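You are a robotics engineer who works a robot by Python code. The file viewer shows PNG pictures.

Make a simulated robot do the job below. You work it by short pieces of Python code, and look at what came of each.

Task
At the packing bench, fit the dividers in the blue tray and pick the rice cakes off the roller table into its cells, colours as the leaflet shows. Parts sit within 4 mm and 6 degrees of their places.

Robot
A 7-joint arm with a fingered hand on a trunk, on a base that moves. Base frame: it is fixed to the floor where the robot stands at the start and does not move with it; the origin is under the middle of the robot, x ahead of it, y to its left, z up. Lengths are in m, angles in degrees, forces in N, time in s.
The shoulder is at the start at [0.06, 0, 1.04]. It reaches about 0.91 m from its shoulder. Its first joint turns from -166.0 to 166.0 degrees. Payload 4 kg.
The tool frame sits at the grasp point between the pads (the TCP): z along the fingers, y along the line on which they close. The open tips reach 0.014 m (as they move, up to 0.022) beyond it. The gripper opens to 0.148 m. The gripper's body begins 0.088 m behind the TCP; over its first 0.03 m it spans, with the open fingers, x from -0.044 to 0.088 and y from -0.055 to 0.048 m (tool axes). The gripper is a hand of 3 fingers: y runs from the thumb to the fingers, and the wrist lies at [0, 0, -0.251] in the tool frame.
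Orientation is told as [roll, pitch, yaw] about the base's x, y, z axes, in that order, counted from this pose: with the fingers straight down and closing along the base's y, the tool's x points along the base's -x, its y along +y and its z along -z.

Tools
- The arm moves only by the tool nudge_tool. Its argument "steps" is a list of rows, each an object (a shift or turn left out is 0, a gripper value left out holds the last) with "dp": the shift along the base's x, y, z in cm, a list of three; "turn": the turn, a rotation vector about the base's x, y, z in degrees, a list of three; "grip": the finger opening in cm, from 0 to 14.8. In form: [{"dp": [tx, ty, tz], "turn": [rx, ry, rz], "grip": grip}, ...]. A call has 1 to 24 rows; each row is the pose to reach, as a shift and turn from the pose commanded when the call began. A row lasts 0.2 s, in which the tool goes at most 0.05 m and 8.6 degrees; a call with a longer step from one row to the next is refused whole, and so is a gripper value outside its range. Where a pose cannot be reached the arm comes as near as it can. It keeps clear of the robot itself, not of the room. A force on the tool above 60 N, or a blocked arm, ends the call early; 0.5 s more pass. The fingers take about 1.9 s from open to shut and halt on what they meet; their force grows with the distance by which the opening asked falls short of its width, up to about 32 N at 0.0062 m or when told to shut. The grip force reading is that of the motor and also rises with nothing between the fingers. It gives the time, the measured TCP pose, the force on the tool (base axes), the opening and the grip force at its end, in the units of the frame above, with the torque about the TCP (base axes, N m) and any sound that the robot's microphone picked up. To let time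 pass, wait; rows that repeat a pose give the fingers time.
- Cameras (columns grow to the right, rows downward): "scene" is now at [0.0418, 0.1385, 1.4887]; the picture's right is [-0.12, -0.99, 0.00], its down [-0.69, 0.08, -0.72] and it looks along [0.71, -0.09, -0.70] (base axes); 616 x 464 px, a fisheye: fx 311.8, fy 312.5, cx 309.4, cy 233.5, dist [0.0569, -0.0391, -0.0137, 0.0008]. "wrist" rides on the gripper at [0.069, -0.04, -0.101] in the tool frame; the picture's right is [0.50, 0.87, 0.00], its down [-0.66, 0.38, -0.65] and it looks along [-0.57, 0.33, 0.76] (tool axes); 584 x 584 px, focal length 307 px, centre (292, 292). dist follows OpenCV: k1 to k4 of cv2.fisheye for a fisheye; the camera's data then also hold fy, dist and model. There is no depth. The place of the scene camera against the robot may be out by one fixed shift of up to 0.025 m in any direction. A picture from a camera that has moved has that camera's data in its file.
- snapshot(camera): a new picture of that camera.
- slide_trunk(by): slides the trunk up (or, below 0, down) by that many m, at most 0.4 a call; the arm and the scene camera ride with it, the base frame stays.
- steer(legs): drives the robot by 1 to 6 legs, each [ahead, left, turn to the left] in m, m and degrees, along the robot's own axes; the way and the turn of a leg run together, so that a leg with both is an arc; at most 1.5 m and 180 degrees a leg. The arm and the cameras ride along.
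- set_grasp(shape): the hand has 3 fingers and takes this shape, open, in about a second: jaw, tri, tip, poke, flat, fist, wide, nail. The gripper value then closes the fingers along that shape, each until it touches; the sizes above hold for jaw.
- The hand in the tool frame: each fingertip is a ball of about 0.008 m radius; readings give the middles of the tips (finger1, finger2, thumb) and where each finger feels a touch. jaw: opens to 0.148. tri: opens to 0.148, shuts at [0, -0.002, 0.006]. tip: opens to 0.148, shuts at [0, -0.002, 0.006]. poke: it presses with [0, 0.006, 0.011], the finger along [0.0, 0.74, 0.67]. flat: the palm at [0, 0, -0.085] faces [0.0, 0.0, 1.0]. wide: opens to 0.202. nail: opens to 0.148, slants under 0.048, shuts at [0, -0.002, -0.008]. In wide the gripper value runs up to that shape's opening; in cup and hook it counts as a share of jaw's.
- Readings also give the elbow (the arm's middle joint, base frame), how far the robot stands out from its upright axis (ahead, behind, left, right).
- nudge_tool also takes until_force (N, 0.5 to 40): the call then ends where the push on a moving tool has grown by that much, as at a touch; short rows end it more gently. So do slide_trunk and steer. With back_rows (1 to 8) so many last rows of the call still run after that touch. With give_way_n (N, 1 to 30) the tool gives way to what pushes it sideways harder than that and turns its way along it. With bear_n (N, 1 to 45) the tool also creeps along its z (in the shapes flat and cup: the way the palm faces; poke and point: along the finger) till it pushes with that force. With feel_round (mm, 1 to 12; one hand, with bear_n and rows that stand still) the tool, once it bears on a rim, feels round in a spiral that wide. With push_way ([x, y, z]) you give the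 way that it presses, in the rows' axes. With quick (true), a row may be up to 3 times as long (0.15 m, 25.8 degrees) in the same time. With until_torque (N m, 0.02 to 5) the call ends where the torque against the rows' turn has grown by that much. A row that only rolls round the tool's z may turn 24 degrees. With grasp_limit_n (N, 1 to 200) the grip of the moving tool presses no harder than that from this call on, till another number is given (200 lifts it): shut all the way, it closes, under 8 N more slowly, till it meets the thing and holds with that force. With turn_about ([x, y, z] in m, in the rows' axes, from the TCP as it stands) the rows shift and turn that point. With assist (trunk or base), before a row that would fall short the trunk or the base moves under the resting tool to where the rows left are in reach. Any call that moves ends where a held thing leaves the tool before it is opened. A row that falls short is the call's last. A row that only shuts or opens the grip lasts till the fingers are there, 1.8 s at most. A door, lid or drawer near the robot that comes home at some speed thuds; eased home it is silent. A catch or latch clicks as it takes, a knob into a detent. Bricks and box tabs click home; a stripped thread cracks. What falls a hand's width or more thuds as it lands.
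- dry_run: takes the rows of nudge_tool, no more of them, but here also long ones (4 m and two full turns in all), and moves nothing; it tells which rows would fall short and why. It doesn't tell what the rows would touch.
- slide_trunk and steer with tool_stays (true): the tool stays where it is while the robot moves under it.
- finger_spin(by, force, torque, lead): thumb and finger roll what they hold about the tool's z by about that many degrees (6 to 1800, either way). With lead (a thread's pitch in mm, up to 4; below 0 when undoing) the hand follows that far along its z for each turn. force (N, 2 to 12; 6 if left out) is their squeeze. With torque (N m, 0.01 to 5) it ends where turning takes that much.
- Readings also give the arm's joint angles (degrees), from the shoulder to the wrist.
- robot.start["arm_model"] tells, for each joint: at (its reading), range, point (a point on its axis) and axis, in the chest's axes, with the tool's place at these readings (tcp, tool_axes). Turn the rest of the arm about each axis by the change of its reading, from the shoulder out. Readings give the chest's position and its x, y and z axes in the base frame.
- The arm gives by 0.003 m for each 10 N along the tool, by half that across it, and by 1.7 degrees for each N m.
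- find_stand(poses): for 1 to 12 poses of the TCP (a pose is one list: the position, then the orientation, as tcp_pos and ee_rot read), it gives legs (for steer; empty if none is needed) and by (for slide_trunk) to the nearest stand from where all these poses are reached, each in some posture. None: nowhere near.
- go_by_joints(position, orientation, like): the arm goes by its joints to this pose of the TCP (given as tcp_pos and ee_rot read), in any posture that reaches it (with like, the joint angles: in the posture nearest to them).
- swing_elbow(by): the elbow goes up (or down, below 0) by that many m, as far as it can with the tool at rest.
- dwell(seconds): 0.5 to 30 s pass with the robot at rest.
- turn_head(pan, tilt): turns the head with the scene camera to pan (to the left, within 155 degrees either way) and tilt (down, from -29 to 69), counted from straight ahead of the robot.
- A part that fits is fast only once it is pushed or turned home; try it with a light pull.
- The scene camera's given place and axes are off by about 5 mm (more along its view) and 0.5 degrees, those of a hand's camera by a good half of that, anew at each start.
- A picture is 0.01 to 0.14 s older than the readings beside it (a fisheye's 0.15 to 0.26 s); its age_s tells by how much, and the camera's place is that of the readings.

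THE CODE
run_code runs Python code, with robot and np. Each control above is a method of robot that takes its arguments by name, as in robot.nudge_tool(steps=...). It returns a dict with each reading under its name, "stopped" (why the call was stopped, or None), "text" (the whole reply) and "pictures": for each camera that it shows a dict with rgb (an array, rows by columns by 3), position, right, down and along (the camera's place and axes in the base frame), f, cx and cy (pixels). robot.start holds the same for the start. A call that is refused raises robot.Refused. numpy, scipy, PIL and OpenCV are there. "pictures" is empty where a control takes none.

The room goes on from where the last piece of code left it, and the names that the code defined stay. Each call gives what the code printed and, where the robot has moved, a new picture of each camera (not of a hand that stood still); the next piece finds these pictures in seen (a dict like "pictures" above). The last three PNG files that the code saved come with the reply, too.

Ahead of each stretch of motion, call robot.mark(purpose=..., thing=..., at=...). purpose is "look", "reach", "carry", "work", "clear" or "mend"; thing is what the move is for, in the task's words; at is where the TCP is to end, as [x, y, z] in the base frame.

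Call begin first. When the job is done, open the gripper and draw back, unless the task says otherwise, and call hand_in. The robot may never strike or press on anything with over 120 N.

Request:
begin()

```text
The code runs in /workdir/runs/start0.
time_s: 0.0
tcp_pos: [0.3151, -0.1537, 1.098]
ee_rot: [-0.1, 0.0, 0.0]
force: [0.5, 0.2, -0.3]
torque: [-0.02, -0.01, 0.01]
width: 0.1478
grip_force: 0.1
shape: jaw
fingertips: [[0.0702, 0.0413, 0.0063], [-0.0714, 0.0413, 0.0056], [-0.0003, -0.082, 0.0065]]
joint angles: [-50.1, -29.4, -57.3, 112.4, -24.5, 85.0, -91.2]
elbow: [-0.0101, -0.1335, 1.3428]
trunk travel left (down, up): [-0.475, 0.115]
robot x, y, heading: [0.0006, 0.0023, -0.1]
stands out: [0.396, 0.285, 0.326, 0.261]
chest position: [0.0001, -0.0009, 1.0398]
chest axes: [[1.0, 0.0, 0.0], [0.0, 1.0, 0.0], [0.0, 0.0, 1.0]]
head pan, tilt: [-7.0, 44.1]
at 0 s; pictures: scene, wrist
```

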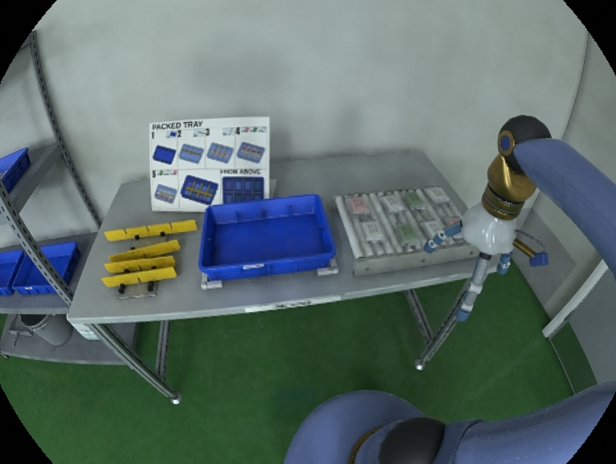

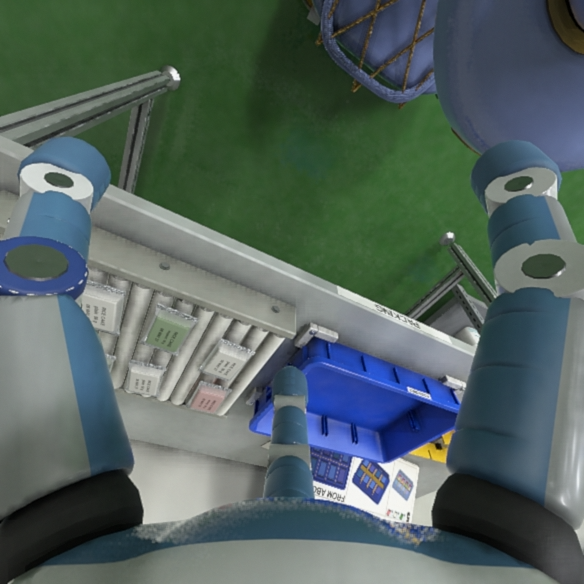

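```python
import cv2, numpy as np
from PIL import Image
s=robot.start
print(s.keys())
for k,v in s['pictures'].items():
    print(k,{a:(b if a!='rgb' else b.shape) for a,b in v.items()})
print(s['arm_model'])
def crop(img,box,z,name):
    x0,y0,x1,y1=box
    c=cv2.resize(img[y0:y1,x0:x1],None,fx=z,fy=z,interpolation=cv2.INTER_CUBIC)
    Image.fromarray(c).save(name)
im=s['pictures']['scene']['rgb']
crop(im,(140,105,290,220),8,'a.png')
crop(im,(90,180,350,320),5,'b.png')
crop(im,(320,170,500,290),7,'c.png')
print(s['text'])
```

```text
dict_keys(['stopped', 'text', 'time_s', 'tcp_pos', 'ee_rot', 'force', 'torque', 'width', 'grip_force', 'shape', 'fingertips', 'joint angles', 'elbow', 'trunk travel left (down, up)', 'robot x, y, heading', 'stands out', 'chest position', 'chest axes', 'head pan, tilt', 'pictures', 'arm_model'])
scene {'position': array([0.0418, 0.1385, 1.4887]), 'right': array([-0.1214, -0.9926,  0.    ]), 'down': array([-0.6903,  0.0845, -0.7185]), 'along': array([ 0.7132, -0.0873, -0.6955]), 'f': 311.8, 'cx': 309.4, 'cy': 233.5, 'fy': 312.5, 'dist': array([ 0.0569, -0.0391, -0.0137,  0.0008]), 'model': 'fisheye', 'age_s': 0.177, 'rgb': (464, 616, 3)}
wrist {'position': array([ 0.2454, -0.1941,  1.1986]), 'right': array([-5.015e-01,  8.652e-01, -7.000e-04]), 'down': array([0.655 , 0.3802, 0.6529]), 'along': array([ 0.5651,  0.327 , -0.7574]), 'f': 307.1, 'cx': 292.0, 'cy': 292.0, 'age_s': 0.036, 'rgb': (584, 584, 3)}
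{'at': [-50.15, -29.36, -57.26, 112.39, -24.45, 85.03, -91.16], 'range': [[-164.0, 164.0], [-84.0, 118.0], [-147.0, 147.0], [2.0, 147.0], [-164.0, 164.0], [-115.0, 115.0], [-172.0, 172.0]], 'point': [[0.06, 0.0, -0.1617], [0.06, 0.0, 0.0002], [0.0283, -0.038, 0.0882], [-0.0111, -0.1332, 0.3032], [0.0945, -0.1505, 0.3274], [0.3136, -0.155, 0.3082], [0.3135, -0.1549, 0.2382]], 'axis': [[0.0, 0.0, -1.0], [-0.7677, 0.6408, 0.0], [-0.3142, -0.3764, 0.8715], [0.0546, 0.9093, 0.4125], [0.996, -0.0204, -0.0869], [0.0205, 0.9998, 0.0001], [-0.0001, 0.0001, -1.0]], 'slides': [False, False, False, False, False, False, False], 'tcp': [0.3135, -0.1549, 0.0576], 'tool_axes': [[-1.0, 0.0003, 0.0001], [0.0003, 1.0, 0.0001], [-0.0001, 0.0001, -1.0]]}
time_s: 0.0
tcp_pos: [0.3151, -0.1537, 1.098]
ee_rot: [-0.1, 0.0, 0.0]
force: [0.5, 0.2, -0.3]
torque: [-0.02, -0.01, 0.01]
width: 0.1478
grip_force: 0.1
shape: jaw
fingertips: [[0.0702, 0.0413, 0.0063], [-0.0714, 0.0413, 0.0056], [-0.0003, -0.082, 0.0065]]
joint angles: [-50.1, -29.4, -57.3, 112.4, -24.5, 85.0, -91.2]
elbow: [-0.0101, -0.1335, 1.3428]
trunk travel left (down, up): [-0.475, 0.115]
robot x, y, heading: [0.0006, 0.0023, -0.1]
stands out: [0.396, 0.285, 0.326, 0.261]
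chest position: [0.0001, -0.0009, 1.0398]
chest axes: [[1.0, 0.0, 0.0], [0.0, 1.0, 0.0], [0.0, 0.0, 1.0]]
head pan, tilt: [-7.0, 44.1]
at 0 s; pictures: a.png, b.png, c.png
```

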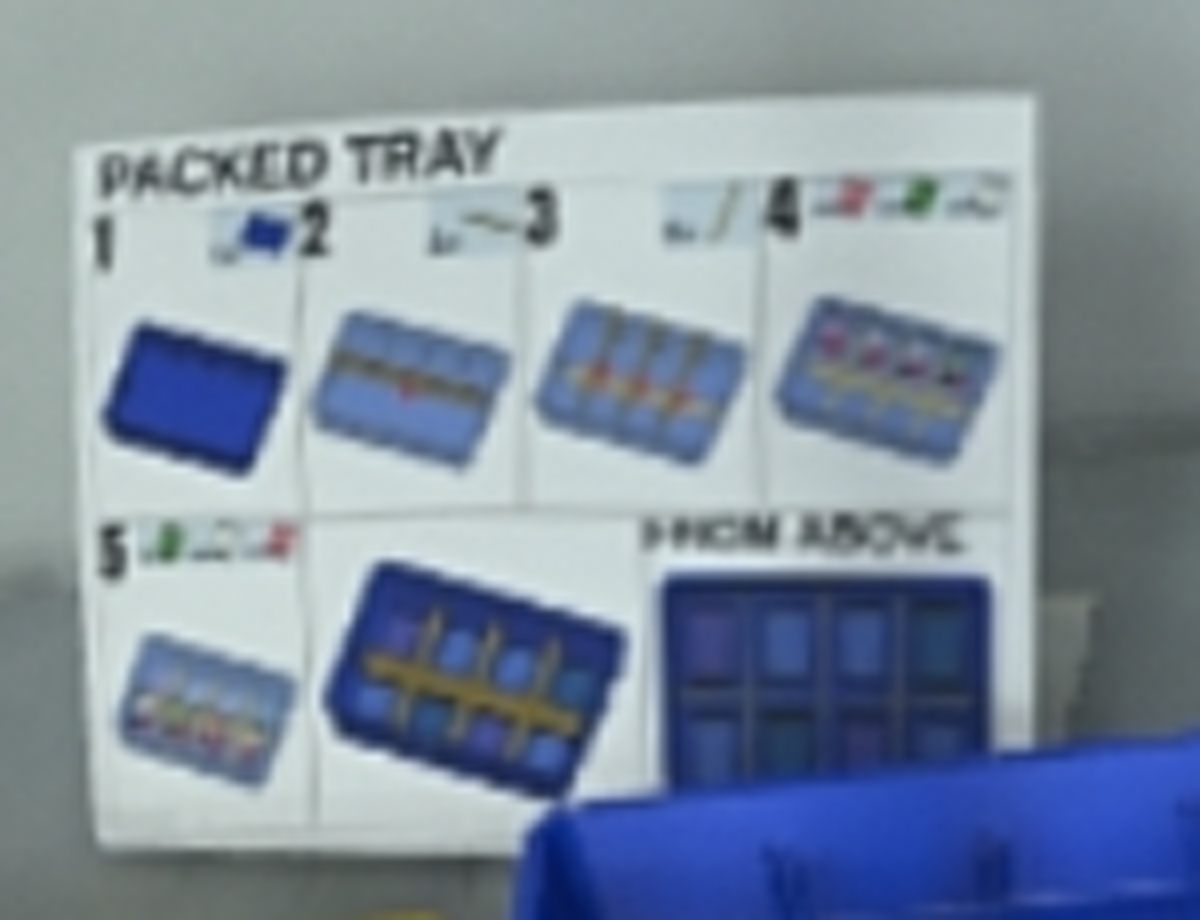

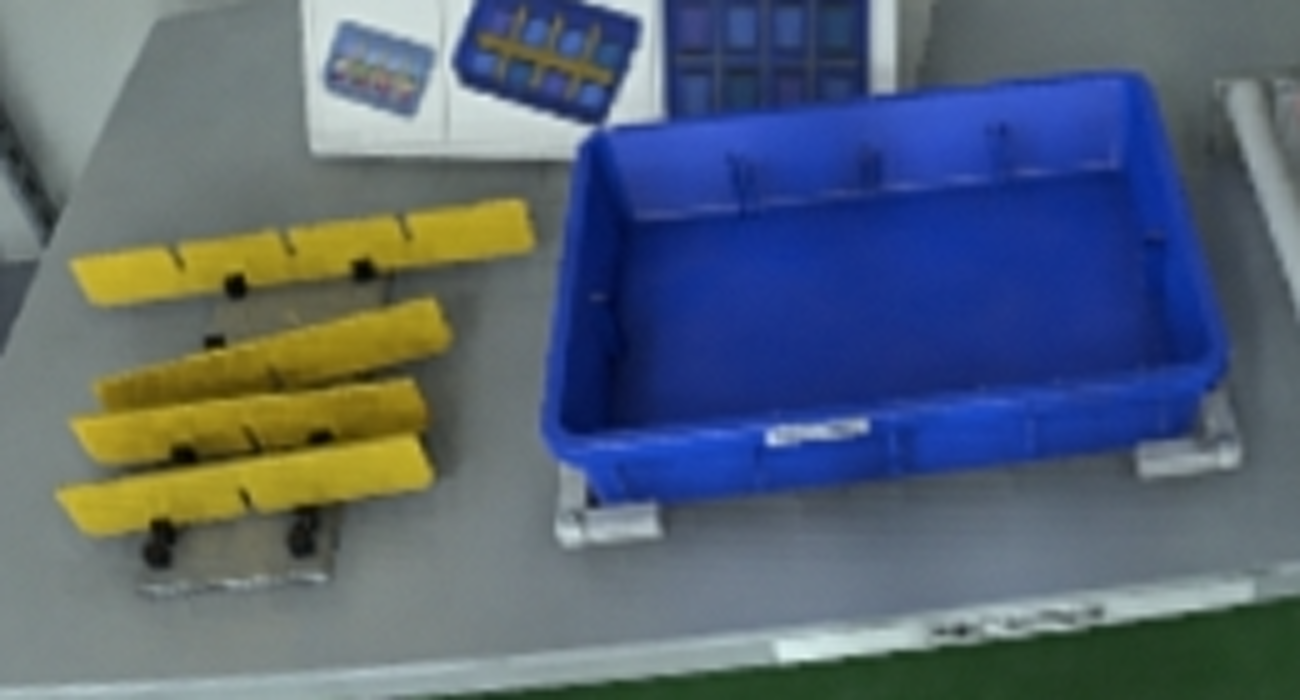

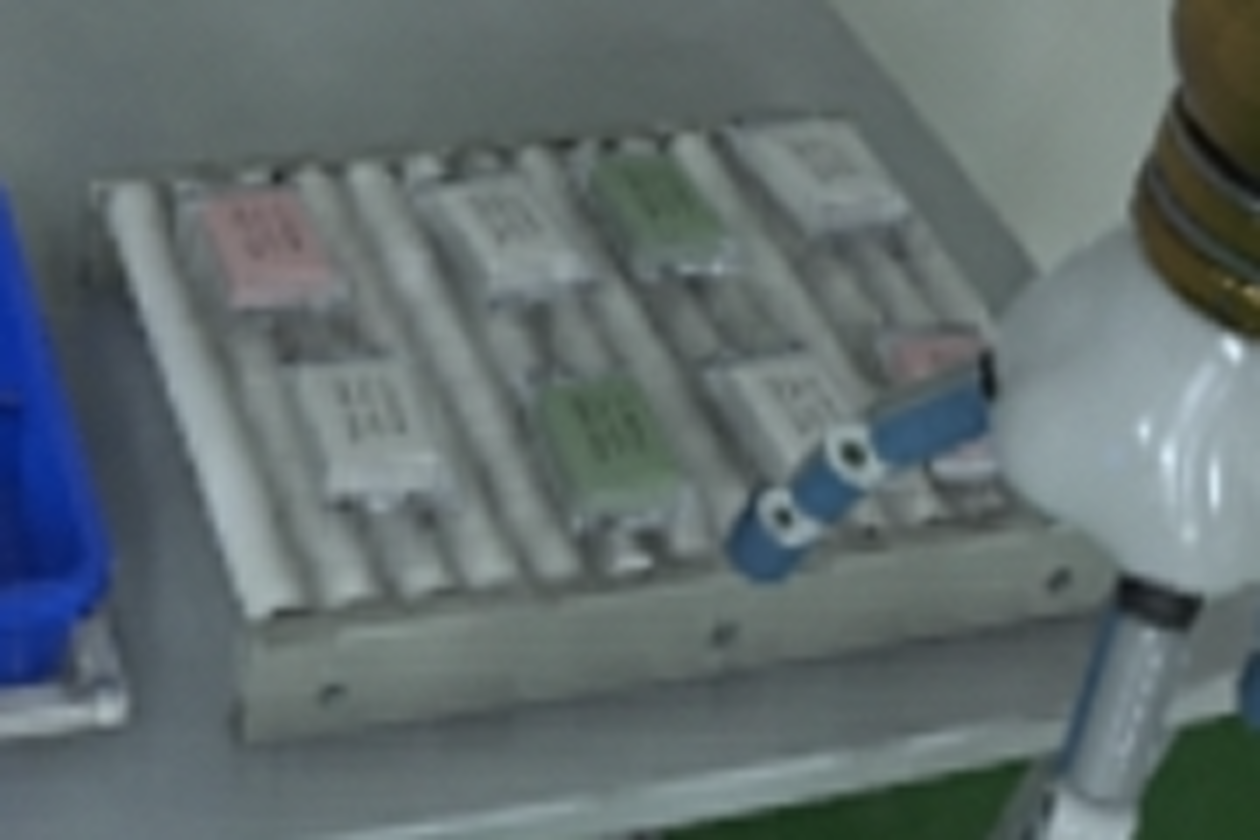

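```python
def snap(cam,n=1):
    acc=None
    for i in range(n):
        r=robot.snapshot(camera=cam)
        p=r['pictures'][cam]
        acc=p['rgb'].astype(np.float32) if acc is None else acc+p['rgb']
    p=dict(p); p['rgb']=np.clip(acc/n,0,255).astype(np.uint8); p['f32']=acc/n
    return p
def ray(p,u,v):
    if p.get('model')=='fisheye':
        x=(u-p['cx'])/p['f']; y=(v-p['cy'])/p['fy']
        td=np.hypot(x,y); k=p['dist']; t=td
        for _ in range(20):
            f=t*(1+k[0]*t**2+k[1]*t**4+k[2]*t**6+k[3]*t**8)-td
            t-=f/(1+3*k[0]*t**2+5*k[1]*t**4+7*k[2]*t**6+9*k[3]*t**8)
        sc=np.sin(t)/max(td,1e-9)
        d=np.array([x*sc,y*sc,np.cos(t)])
    else:
        d=np.array([(u-p['cx'])/p['f'],(v-p['cy'])/p['f'],1.0]); d/=np.linalg.norm(d)
    return d[0]*np.array(p['right'])+d[1]*np.array(p['down'])+d[2]*np.array(p['along'])
def proj(p,P):
    P=np.asarray(P,float); q=P-np.array(p['position'])
    x=q@np.array(p['right']); y=q@np.array(p['down']); z=q@np.array(p['along'])
    if p.get('model')=='fisheye':
        r=np.hypot(x,y); t=np.arctan2(r,z); k=p['dist']
        td=t*(1+k[0]*t**2+k[1]*t**4+k[2]*t**6+k[3]*t**8)
        r=np.maximum(r,1e-9)
        return np.stack([p['cx']+p['f']*td*x/r,p['cy']+p['fy']*td*y/r],-1)
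    return np.stack([p['cx']+p['f']*x/z,p['cy']+p['f']*y/z],-1)
def onz(p,u,v,z):
    d=ray(p,u,v); o=np.array(p['position']); return o+d*(z-o[2])/d[2]
def tri(obs):
    A=np.zeros((3,3)); b=np.zeros(3)
    for p,u,v in obs:
        d=ray(p,u,v); M=np.eye(3)-np.outer(d,d); A+=M; b+=M@np.array(p['position'])
    X=np.linalg.solve(A,b)
    return X,[np.round(proj(p,X)-[u,v],1) for p,u,v in obs]
def gcrop(img,box,z,name,step=10,gain=1.0):
    x0,y0,x1,y1=box
    c=cv2.resize(np.clip(img[y0:y1,x0:x1].astype(np.float32)*gain,0,255).astype(np.uint8),None,fx=z,fy=z,interpolation=cv2.INTER_CUBIC)
    c=np.ascontiguousarray(c)
    for x in range((x0//step+1)*step,x1,step):
        X=int((x-x0+0.5)*z); cv2.line(c,(X,0),(X,8),(255,0,0),1); cv2.putText(c,str(x),(X-12,20),0,0.4,(255,0,0),1)
    for y in range((y0//step+1)*step,y1,step):
        Y=int((y-y0+0.5)*z); cv2.line(c,(0,Y),(8,Y),(255,0,0),1); cv2.putText(c,str(y),(10,Y+4),0,0.4,(255,0,0),1)
    Image.fromarray(c).save(name)
S0=snap('scene',12); W0=snap('wrist',8)
gcrop(S0['rgb'],(90,205,210,310),10,'a.png')
gcrop(W0['rgb'],(240,300,480,530),5,'b.png')
gcrop(W0['rgb'],(70,220,320,440),5,'c.png')
```

```text
at 0 s; pictures: a.png, b.png, c.png
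```

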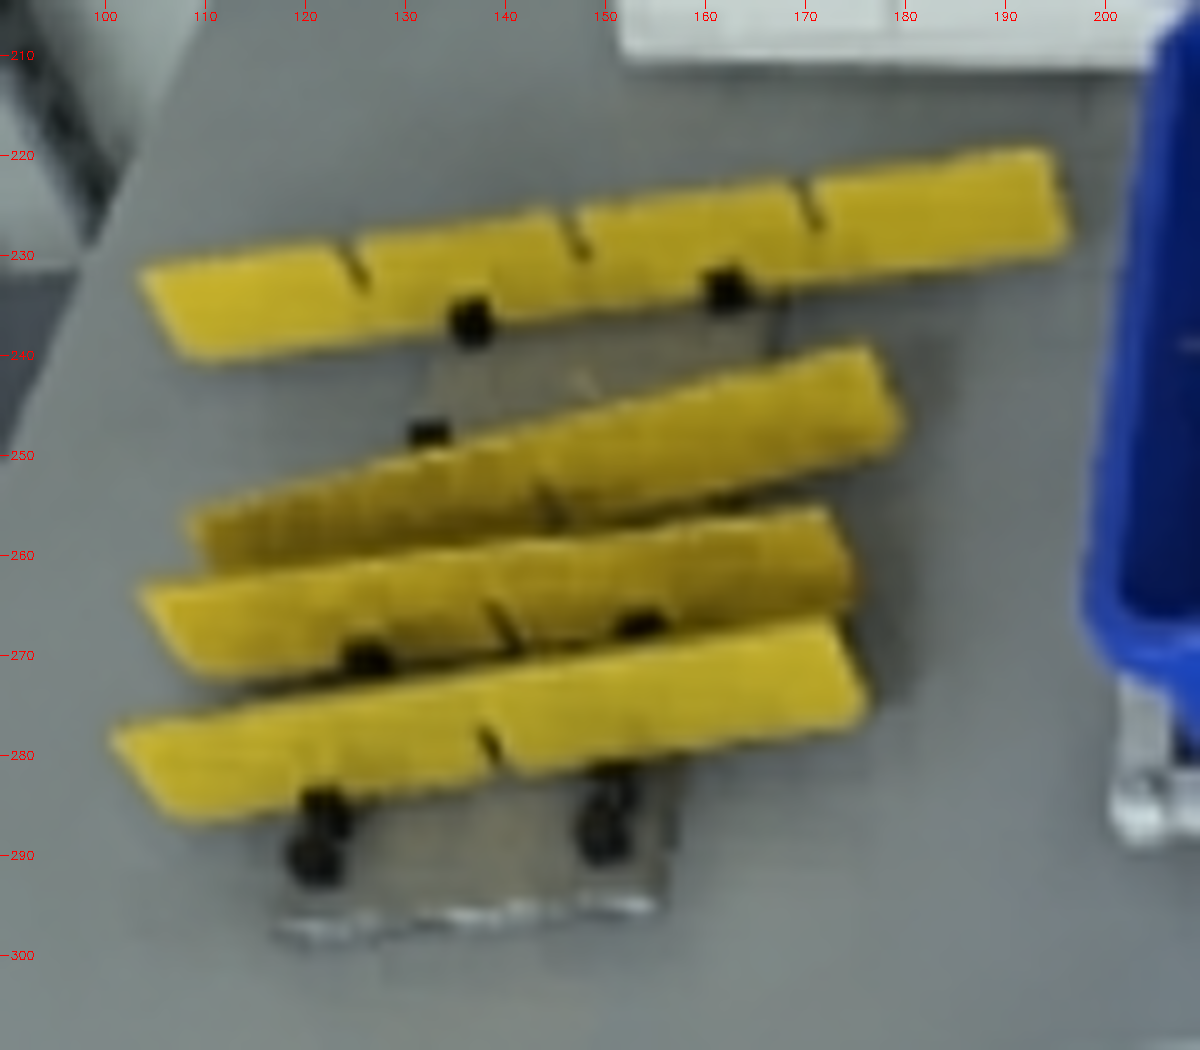

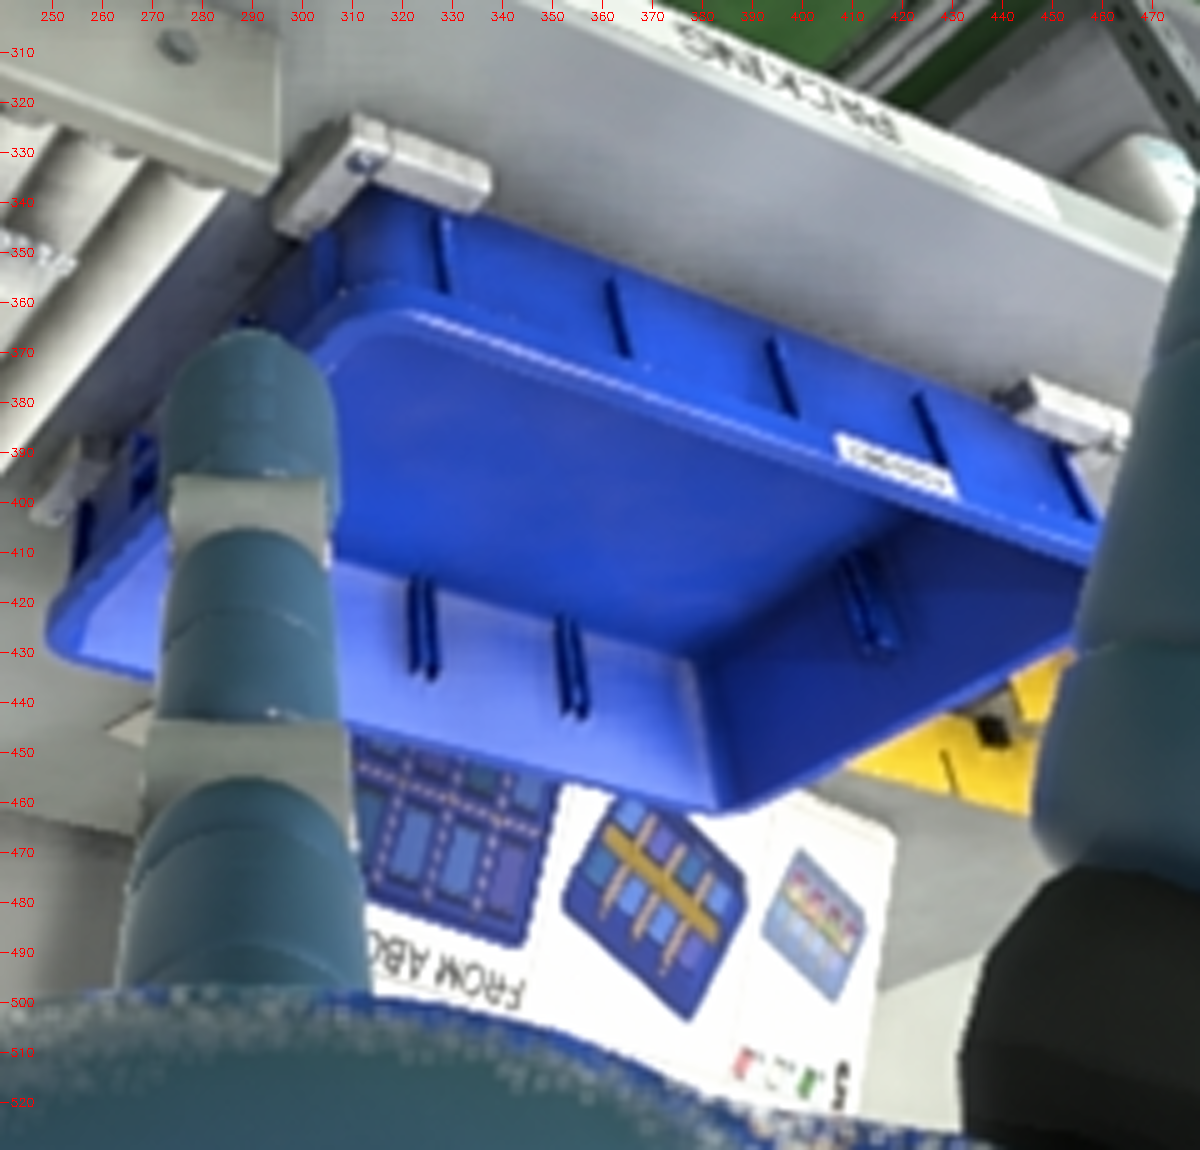

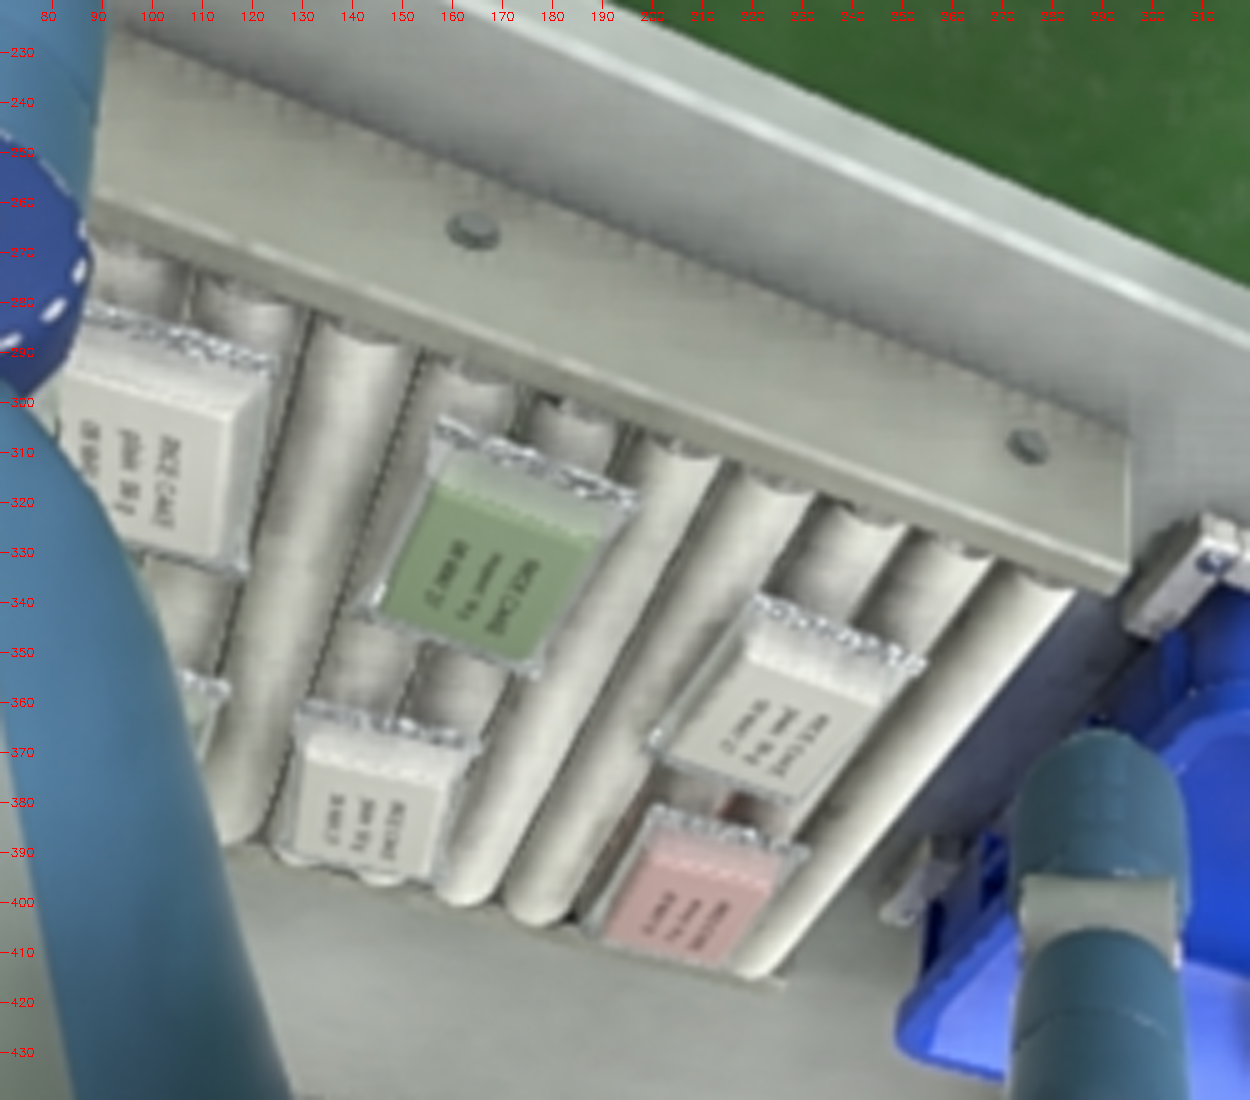

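```python
gcrop(S0['rgb'],(190,185,345,295),8,'a.png',gain=1.3)
gcrop(S0['rgb'],(325,175,485,285),8,'b.png',gain=1.3)
gcrop(S0['rgb'],(145,110,280,215),9,'c.png',gain=1.1)
```

```text
at 0 s; pictures: a.png, b.png, c.png
```

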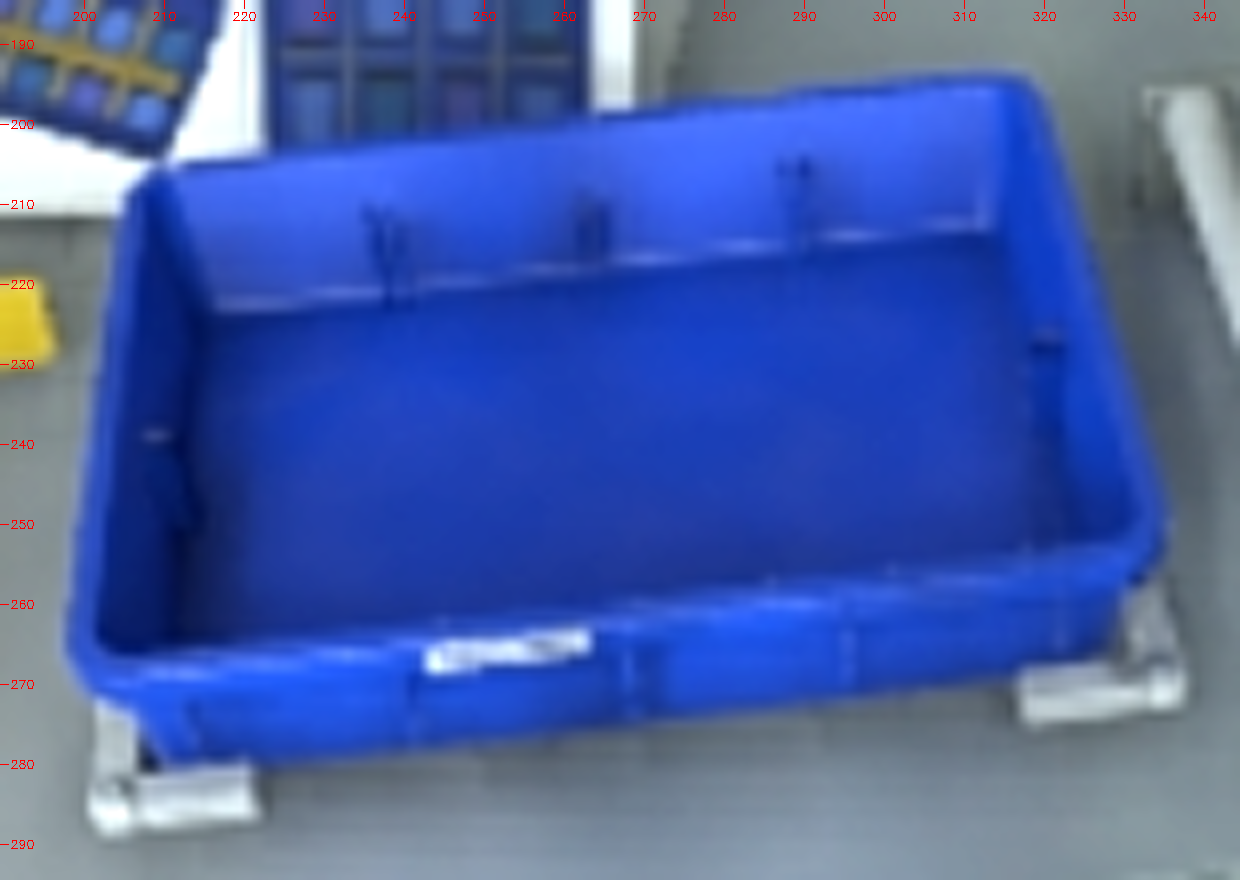

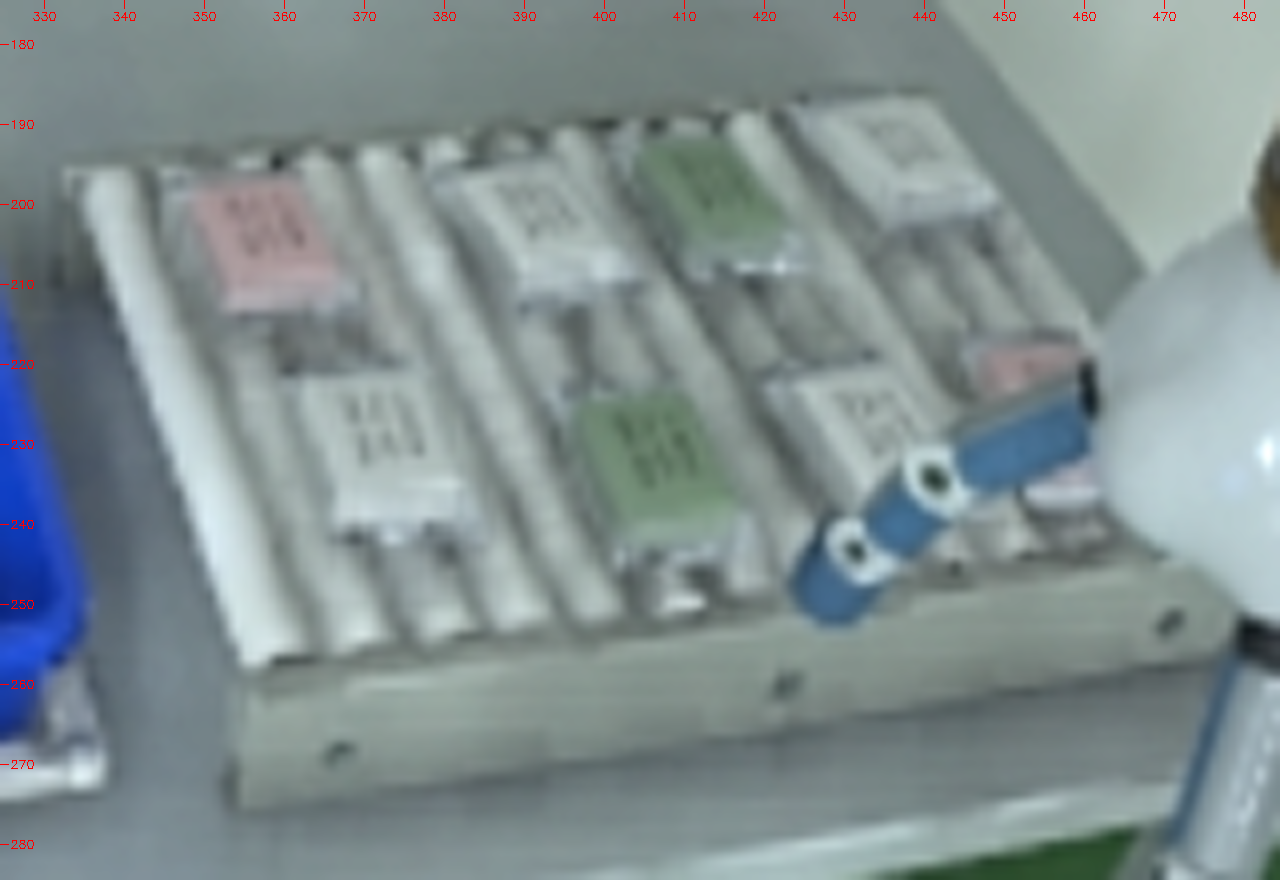

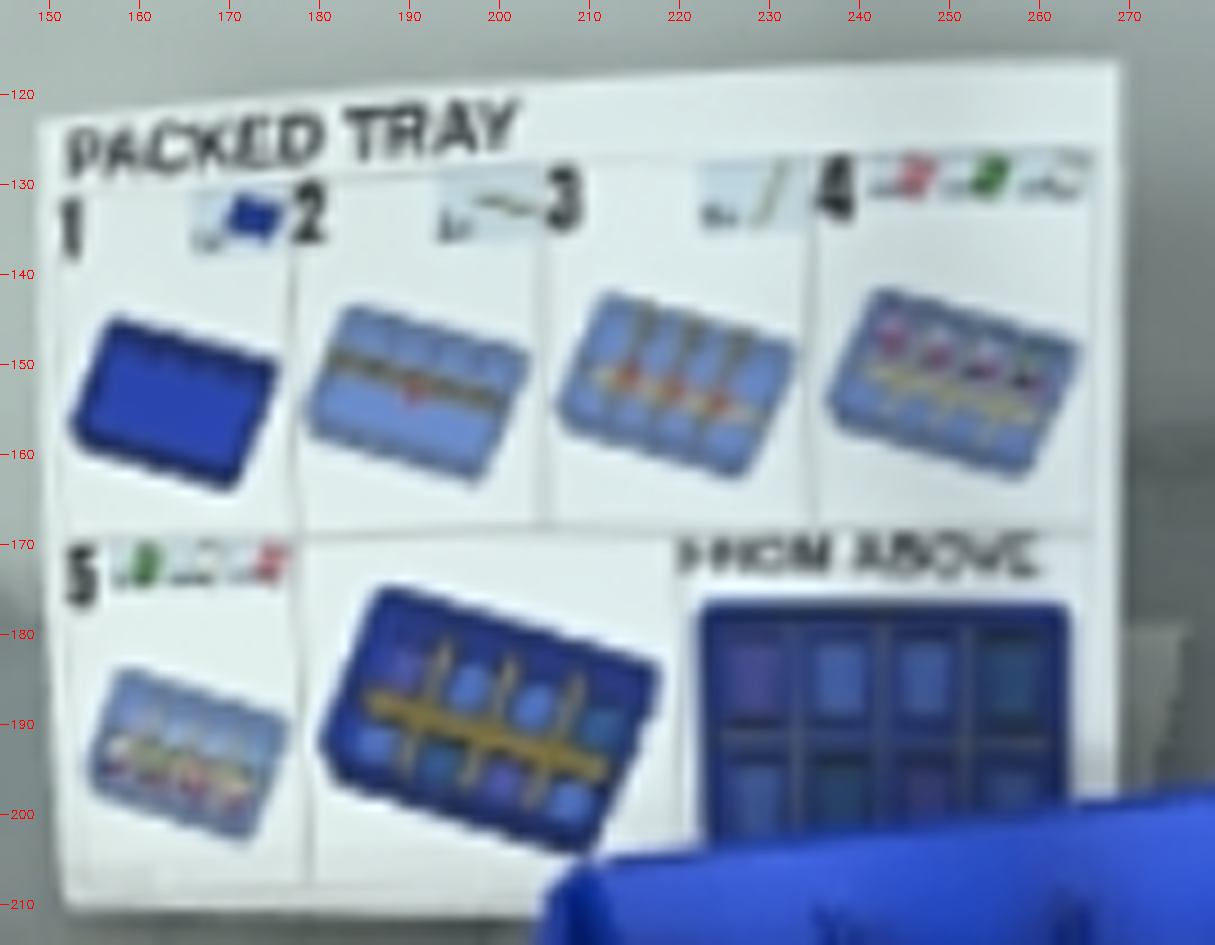

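```python
np.set_printoptions(precision=4,suppress=True,linewidth=160)
pts={'bolt1':((366.8,268.6),(275,308.7)),'bolt2':((423,260.3),(164.3,265.5)),
'rollerframe bottom corner':((354,275.5),(295.5,306)),
'label L':((243,267),(430,397)),'label R':((263.3,264.5),(407,389.5)),
'green near':((406.7,230.5),(167,337)),'white near':((372.5,228),(226,366)),'pink far':((357.5,202.3),(209,404.5)),'white far':((392,200),(142.5,385)),
'rib1 top':((236.8,210.5),(354.7,443)),'rib2 top':((263.7,208.5),(324.5,435)),'rib1 bot':((239.5,222.5),(353,423)),
'left rib top':((209,239),(416,430)),'corner bottom':((216,224),(380,432)),
'long slot3':((169.7,222.5),(431.5,460)),
'bracket bolt':((334,267),(312.5,331.5))}
for k,(a,b) in pts.items():
    X,e=tri([(S0,*a),(W0,*b)]); print(k,X,e)
```

```text
bolt1 [ 0.5157 -0.065   0.8875] [array([ 0. , -0.2]), array([ 0.2, -0.3])]
bolt2 [ 0.5155 -0.2188  0.8933] [array([0. , 0.3]), array([-0.3,  0.5])]
rollerframe bottom corner [ 0.5129 -0.0332  0.8681] [array([ 0., -0.]), array([ 0.1, -0.1])]
label L [0.5309 0.2383 0.9237] [array([ 0.1, -1.3]), array([ 0.9, -1.7])]
label R [0.5335 0.1892 0.9236] [array([ 0.1, -1.3]), array([ 0.9, -1.7])]
green near [ 0.5794 -0.1825  0.9442] [array([-0. ,  0.3]), array([-0.4,  0.5])]
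white near [ 0.6012 -0.0947  0.9425] [array([-0. ,  0.3]), array([-0.3,  0.5])]
pink far [ 0.7082 -0.0799  0.9444] [array([0. , 0.2]), array([-0.2,  0.3])]
white far [ 0.7107 -0.1849  0.9416] [array([-0.1,  0.4]), array([-0.6,  0.7])]
rib1 top [0.766  0.2664 0.9063] [array([ 0.2, -0.8]), array([ 0.7, -1.1])]
rib2 top [0.7627 0.1854 0.9083] [array([ 0.3, -1. ]), array([ 0.9, -1.3])]
rib1 bot [0.7587 0.2641 0.8651] [array([ 0.2, -1. ]), array([ 0.8, -1.2])]
left rib top [0.6564 0.3392 0.9048] [array([ 0.2, -1. ]), array([ 0.7, -1.3])]
corner bottom [0.7527 0.3355 0.8719] [array([ 0.2, -0.8]), array([ 0.6, -0.9])]
long slot3 [0.7388 0.4697 0.9095] [array([ 0.3, -1.5]), array([ 1. , -1.8])]
bracket bolt [0.5409 0.014  0.8756] [array([0., 0.]), array([0., 0.])]
at 0 s; pictures: none, as the robot has not moved
```

```python
for nm,pp in {'long':[(103.3,231.3),(194.3,219.2),(124,228.8),(146,225.6),(169.7,222.5)],'c3':[(108,256),(176.3,238.8)],'c2':[(103,263.3),(172,255)],'c1':[(100.3,278),(172.3,266)]}.items():
    print(nm,[onz(S0,*q,0.912) for q in pp])
for nm,pp in {'long':[(108,240.8),(197,229.5)],'c3':[(180,249.5)],'c2':[(108.5,272.5),(176,266)],'c1':[(106,287.2),(177,277)]}.items():
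    print(nm,'bot',[onz(S0,*q,0.868) for q in pp])
print('rim',[onz(S0,*q,0.93) for q in [(207,205),(319,193),(336,255),(197,269)]])
print('ribs',[onz(S0,*q,0.907) for q in [(236.8,210.5),(263.7,208.5),(288.7,204.5),(209,239),(320.3,226.5)]])
print('cakes',[onz(S0,*q,0.943) for q in [(357.5,202.3),(392,200),(413.5,197.5),(436,193),(372.5,228),(406.7,230.5),(434.5,227),(458,224)]])
print('table',[onz(S0,*q,0.862) for q in [(69,318),(123,183),(422,150),(300,297)]])
print('leaflet',[onz(S0,*q,0.862) for q in [(152,210.5),(203,211.5)]])
```

```text
long [array([0.7201, 0.6966, 0.912 ]), array([0.7331, 0.3915, 0.912 ]), array([0.7214, 0.6199, 0.912 ]), array([0.7257, 0.5446, 0.912 ]), array([0.729 , 0.4676, 0.912 ])]
c3 [array([0.6119, 0.6381, 0.912 ]), array([0.6569, 0.4326, 0.912 ])]
c2 [array([0.5852, 0.6459, 0.912 ]), array([0.5966, 0.4336, 0.912 ])]
c1 [array([0.5326, 0.6361, 0.912 ]), array([0.558 , 0.4255, 0.912 ])]
long bot [array([0.7231, 0.7012, 0.868 ]), array([0.7366, 0.3947, 0.868 ])]
c3 bot [array([0.6581, 0.4351, 0.868 ])]
c2 bot [array([0.5891, 0.6511, 0.868 ]), array([0.5964, 0.4363, 0.868 ])]
c1 bot [array([0.5358, 0.642 , 0.868 ]), array([0.5575, 0.4268, 0.868 ])]
rim [array([0.7712, 0.3537, 0.93  ]), array([0.7838, 0.0187, 0.93  ]), array([0.5331, 0.0137, 0.93  ]), array([0.5264, 0.3501, 0.93  ])]
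ribs [array([0.7612, 0.2667, 0.907 ]), array([0.7596, 0.1864, 0.907 ]), array([0.7688, 0.1116, 0.907 ]), array([0.6501, 0.3384, 0.907 ]), array([0.6621, 0.0324, 0.907 ])]
cakes [array([ 0.7108, -0.0808,  0.943 ]), array([ 0.7108, -0.1851,  0.943 ]), array([ 0.7163, -0.2561,  0.943 ]), array([ 0.7321, -0.3402,  0.943 ]), array([ 0.6018, -0.0949,  0.943 ]), array([ 0.5817, -0.1838,  0.943 ]), array([ 0.5854, -0.2681,  0.943 ]), array([ 0.5888, -0.3457,  0.943 ])]
table [array([0.4377, 0.7458, 0.862 ]), array([1.0644, 0.7682, 0.862 ]), array([ 1.141 , -0.4882,  0.862 ]), array([0.4691, 0.109 , 0.862 ])]
leaflet [array([0.8611, 0.5783, 0.862 ]), array([0.8276, 0.3892, 0.862 ])]
at 0 s; pictures: none, as the robot has not moved
```

```python
for z in (0.8,0.85,0.9,0.95,1.0):
    print(z,[onz(S0,*q,z)[:2] for q in [(287,460),(310,415),(355,391),(400,397),(422,413)]],[onz(W0,*q,z)[:2] for q in [(437,10),(437,80),(455,128),(480,153),(570,170)]])
for z in (0.1,0.2,0.3):
    print('base',z,[onz(W0,*q,z)[:2] for q in [(320,20),(330,55),(395,101),(432,88)]])
print('legs',onz(S0,177,401,0),onz(S0,419,367,0))
poses=[[0.727,0.545,0.90,0,0,90],[0.727,0.545,1.02,0,0,90],[0.545,0.53,0.90,0,0,90],[0.655,0.185,0.90,0,0,90],[0.655,0.11,0.90,0,0,0],[0.655,0.11,1.0,0,0,0]]
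r=robot.find_stand(poses=poses); print(r['text'])
```

```text
0.8 [array([0.1076, 0.1756]), array([0.2009, 0.1177]), array([0.2414, 0.0128]), array([ 0.2083, -0.084 ]), array([ 0.16  , -0.1237])] [array([ 0.1652, -0.0806]), array([ 0.2045, -0.0381]), array([0.2271, 0.016 ]), array([0.2309, 0.065 ]), array([0.187 , 0.1817])]
0.85 [array([0.1028, 0.1729]), array([0.1894, 0.1193]), array([0.2269, 0.0219]), array([ 0.1962, -0.0678]), array([ 0.1514, -0.1047])] [array([ 0.1752, -0.0949]), array([ 0.2097, -0.0576]), array([ 0.2294, -0.0104]), array([0.2327, 0.0325]), array([0.1943, 0.1345])]
0.9 [array([0.098 , 0.1703]), array([0.1778, 0.1208]), array([0.2124, 0.031 ]), array([ 0.1841, -0.0517]), array([ 0.1428, -0.0856])] [array([ 0.1853, -0.1091]), array([ 0.2148, -0.0772]), array([ 0.2317, -0.0367]), array([ 0.2345, -0.    ]), array([0.2016, 0.0874])]
0.95 [array([0.0933, 0.1676]), array([0.1663, 0.1223]), array([0.1979, 0.0402]), array([ 0.172 , -0.0355]), array([ 0.1342, -0.0666])] [array([ 0.1954, -0.1233]), array([ 0.2199, -0.0968]), array([ 0.234 , -0.0631]), array([ 0.2363, -0.0325]), array([0.209 , 0.0403])]
1.0 [array([0.0885, 0.1649]), array([0.1547, 0.1238]), array([0.1834, 0.0493]), array([ 0.1599, -0.0194]), array([ 0.1257, -0.0476])] [array([ 0.2054, -0.1376]), array([ 0.225 , -0.1164]), array([ 0.2363, -0.0894]), array([ 0.2382, -0.065 ]), array([ 0.2163, -0.0069])]
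base 0.1 [array([ 0.1954, -0.1372]), array([ 0.2433, -0.0716]), array([0.2355, 0.1653]), array([0.1545, 0.2382])]
base 0.2 [array([ 0.2   , -0.1424]), array([ 0.2435, -0.0828]), array([0.2364, 0.1326]), array([0.1627, 0.1989])]
base 0.3 [array([ 0.2045, -0.1476]), array([ 0.2437, -0.0939]), array([0.2373, 0.0999]), array([0.171 , 0.1595])]
legs [0.487  0.7325 0.    ] [ 0.5354 -0.4827  0.    ]
legs: [[0.225, 0.3, 0.0]]
by: 0.1
at 0 s; pictures: scene, wrist
```

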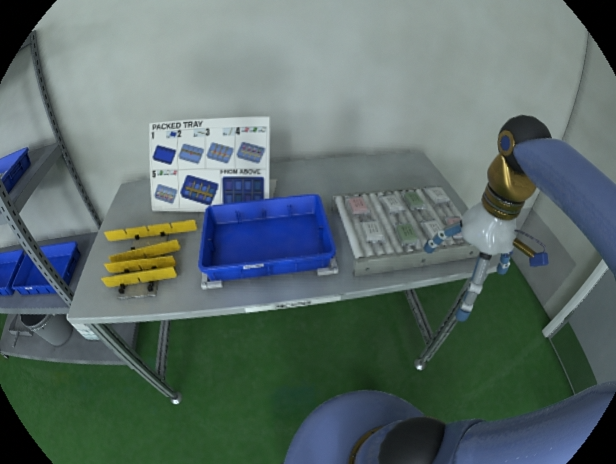

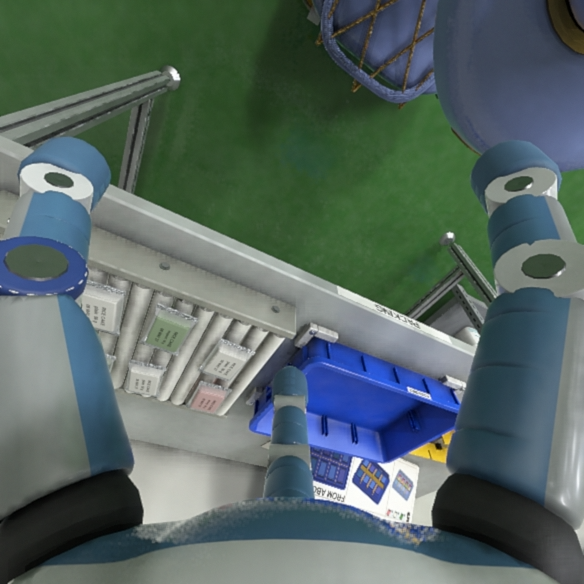

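```python
robot.mark(purpose='reach',thing='long divider',at=[0.485,0.176,1.098])
r=robot.steer(legs=[[0.17,0.33,0]]); print(r['text'])
```

```text
time_s: 2.6
tcp_pos: [0.4853, 0.1812, 1.097]
ee_rot: [-0.1, 0.0, -0.1]
force: [0.3, -0.2, 0.8]
torque: [0.02, 0.0, -0.01]
width: 0.1478
grip_force: 0.0
shape: jaw
fingertips: [[0.0702, 0.0413, 0.0063], [-0.0714, 0.0413, 0.0056], [-0.0003, -0.082, 0.0065]]
joint angles: [-50.1, -29.4, -57.3, 112.4, -24.4, 85.0, -91.2]
elbow: [0.1622, 0.2021, 1.3439]
trunk travel left (down, up): [-0.475, 0.115]
robot x, y, heading: [0.1758, 0.333, -0.1]
stands out: [0.396, 0.346, 0.327, 0.321]
chest position: [0.172, 0.3367, 1.0397]
chest axes: [[1.0, -0.0014, 0.0001], [0.0014, 1.0, -0.0003], [-0.0001, 0.0003, 1.0]]
head pan, tilt: [-7.0, 44.1]
at 3 s; pictures: scene, wrist
```

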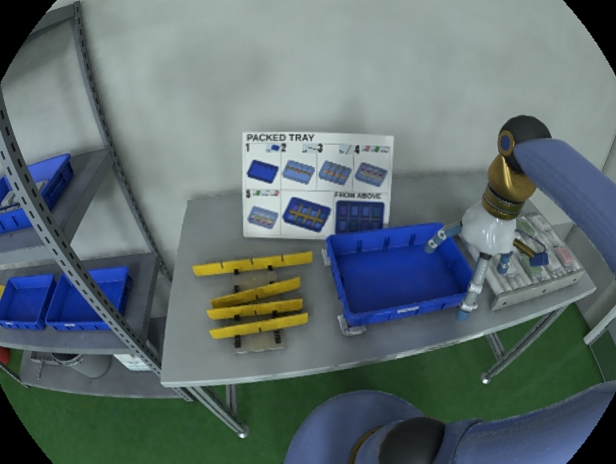

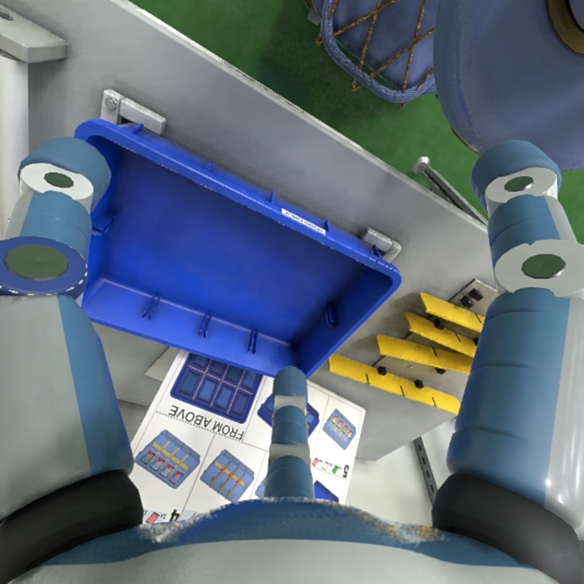

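```python
S1=snap('scene',12); W1=snap('wrist',8)
gcrop(S1['rgb'],(185,240,325,360),9,'a.png')
gcrop(W1['rgb'],(315,265,505,425),7,'b.png')
gcrop(S1['rgb'],(235,125,400,245),8,'c.png')
for p in (S1,W1): print({a:b for a,b in p.items() if a not in('rgb','f32')})
```

```text
{'position': array([0.2143, 0.4745, 1.4887]), 'right': array([-0.1229, -0.9924,  0.0003]), 'down': array([-0.6902,  0.0853, -0.7186]), 'along': array([ 0.7131, -0.0885, -0.6954]), 'f': 311.8, 'cx': 309.4, 'cy': 233.5, 'fy': 312.5, 'dist': array([ 0.0569, -0.0391, -0.0137,  0.0008]), 'model': 'fisheye', 'age_s': 0.172}
{'position': array([0.4189, 0.142 , 1.1979]), 'right': array([-0.4985,  0.8669,  0.0003]), 'down': array([0.6559, 0.3769, 0.654 ]), 'along': array([ 0.5668,  0.3262, -0.7565]), 'f': 307.1, 'cx': 292.0, 'cy': 292.0, 'age_s': 0.031}
at 3 s; pictures: a.png, b.png, c.png
```

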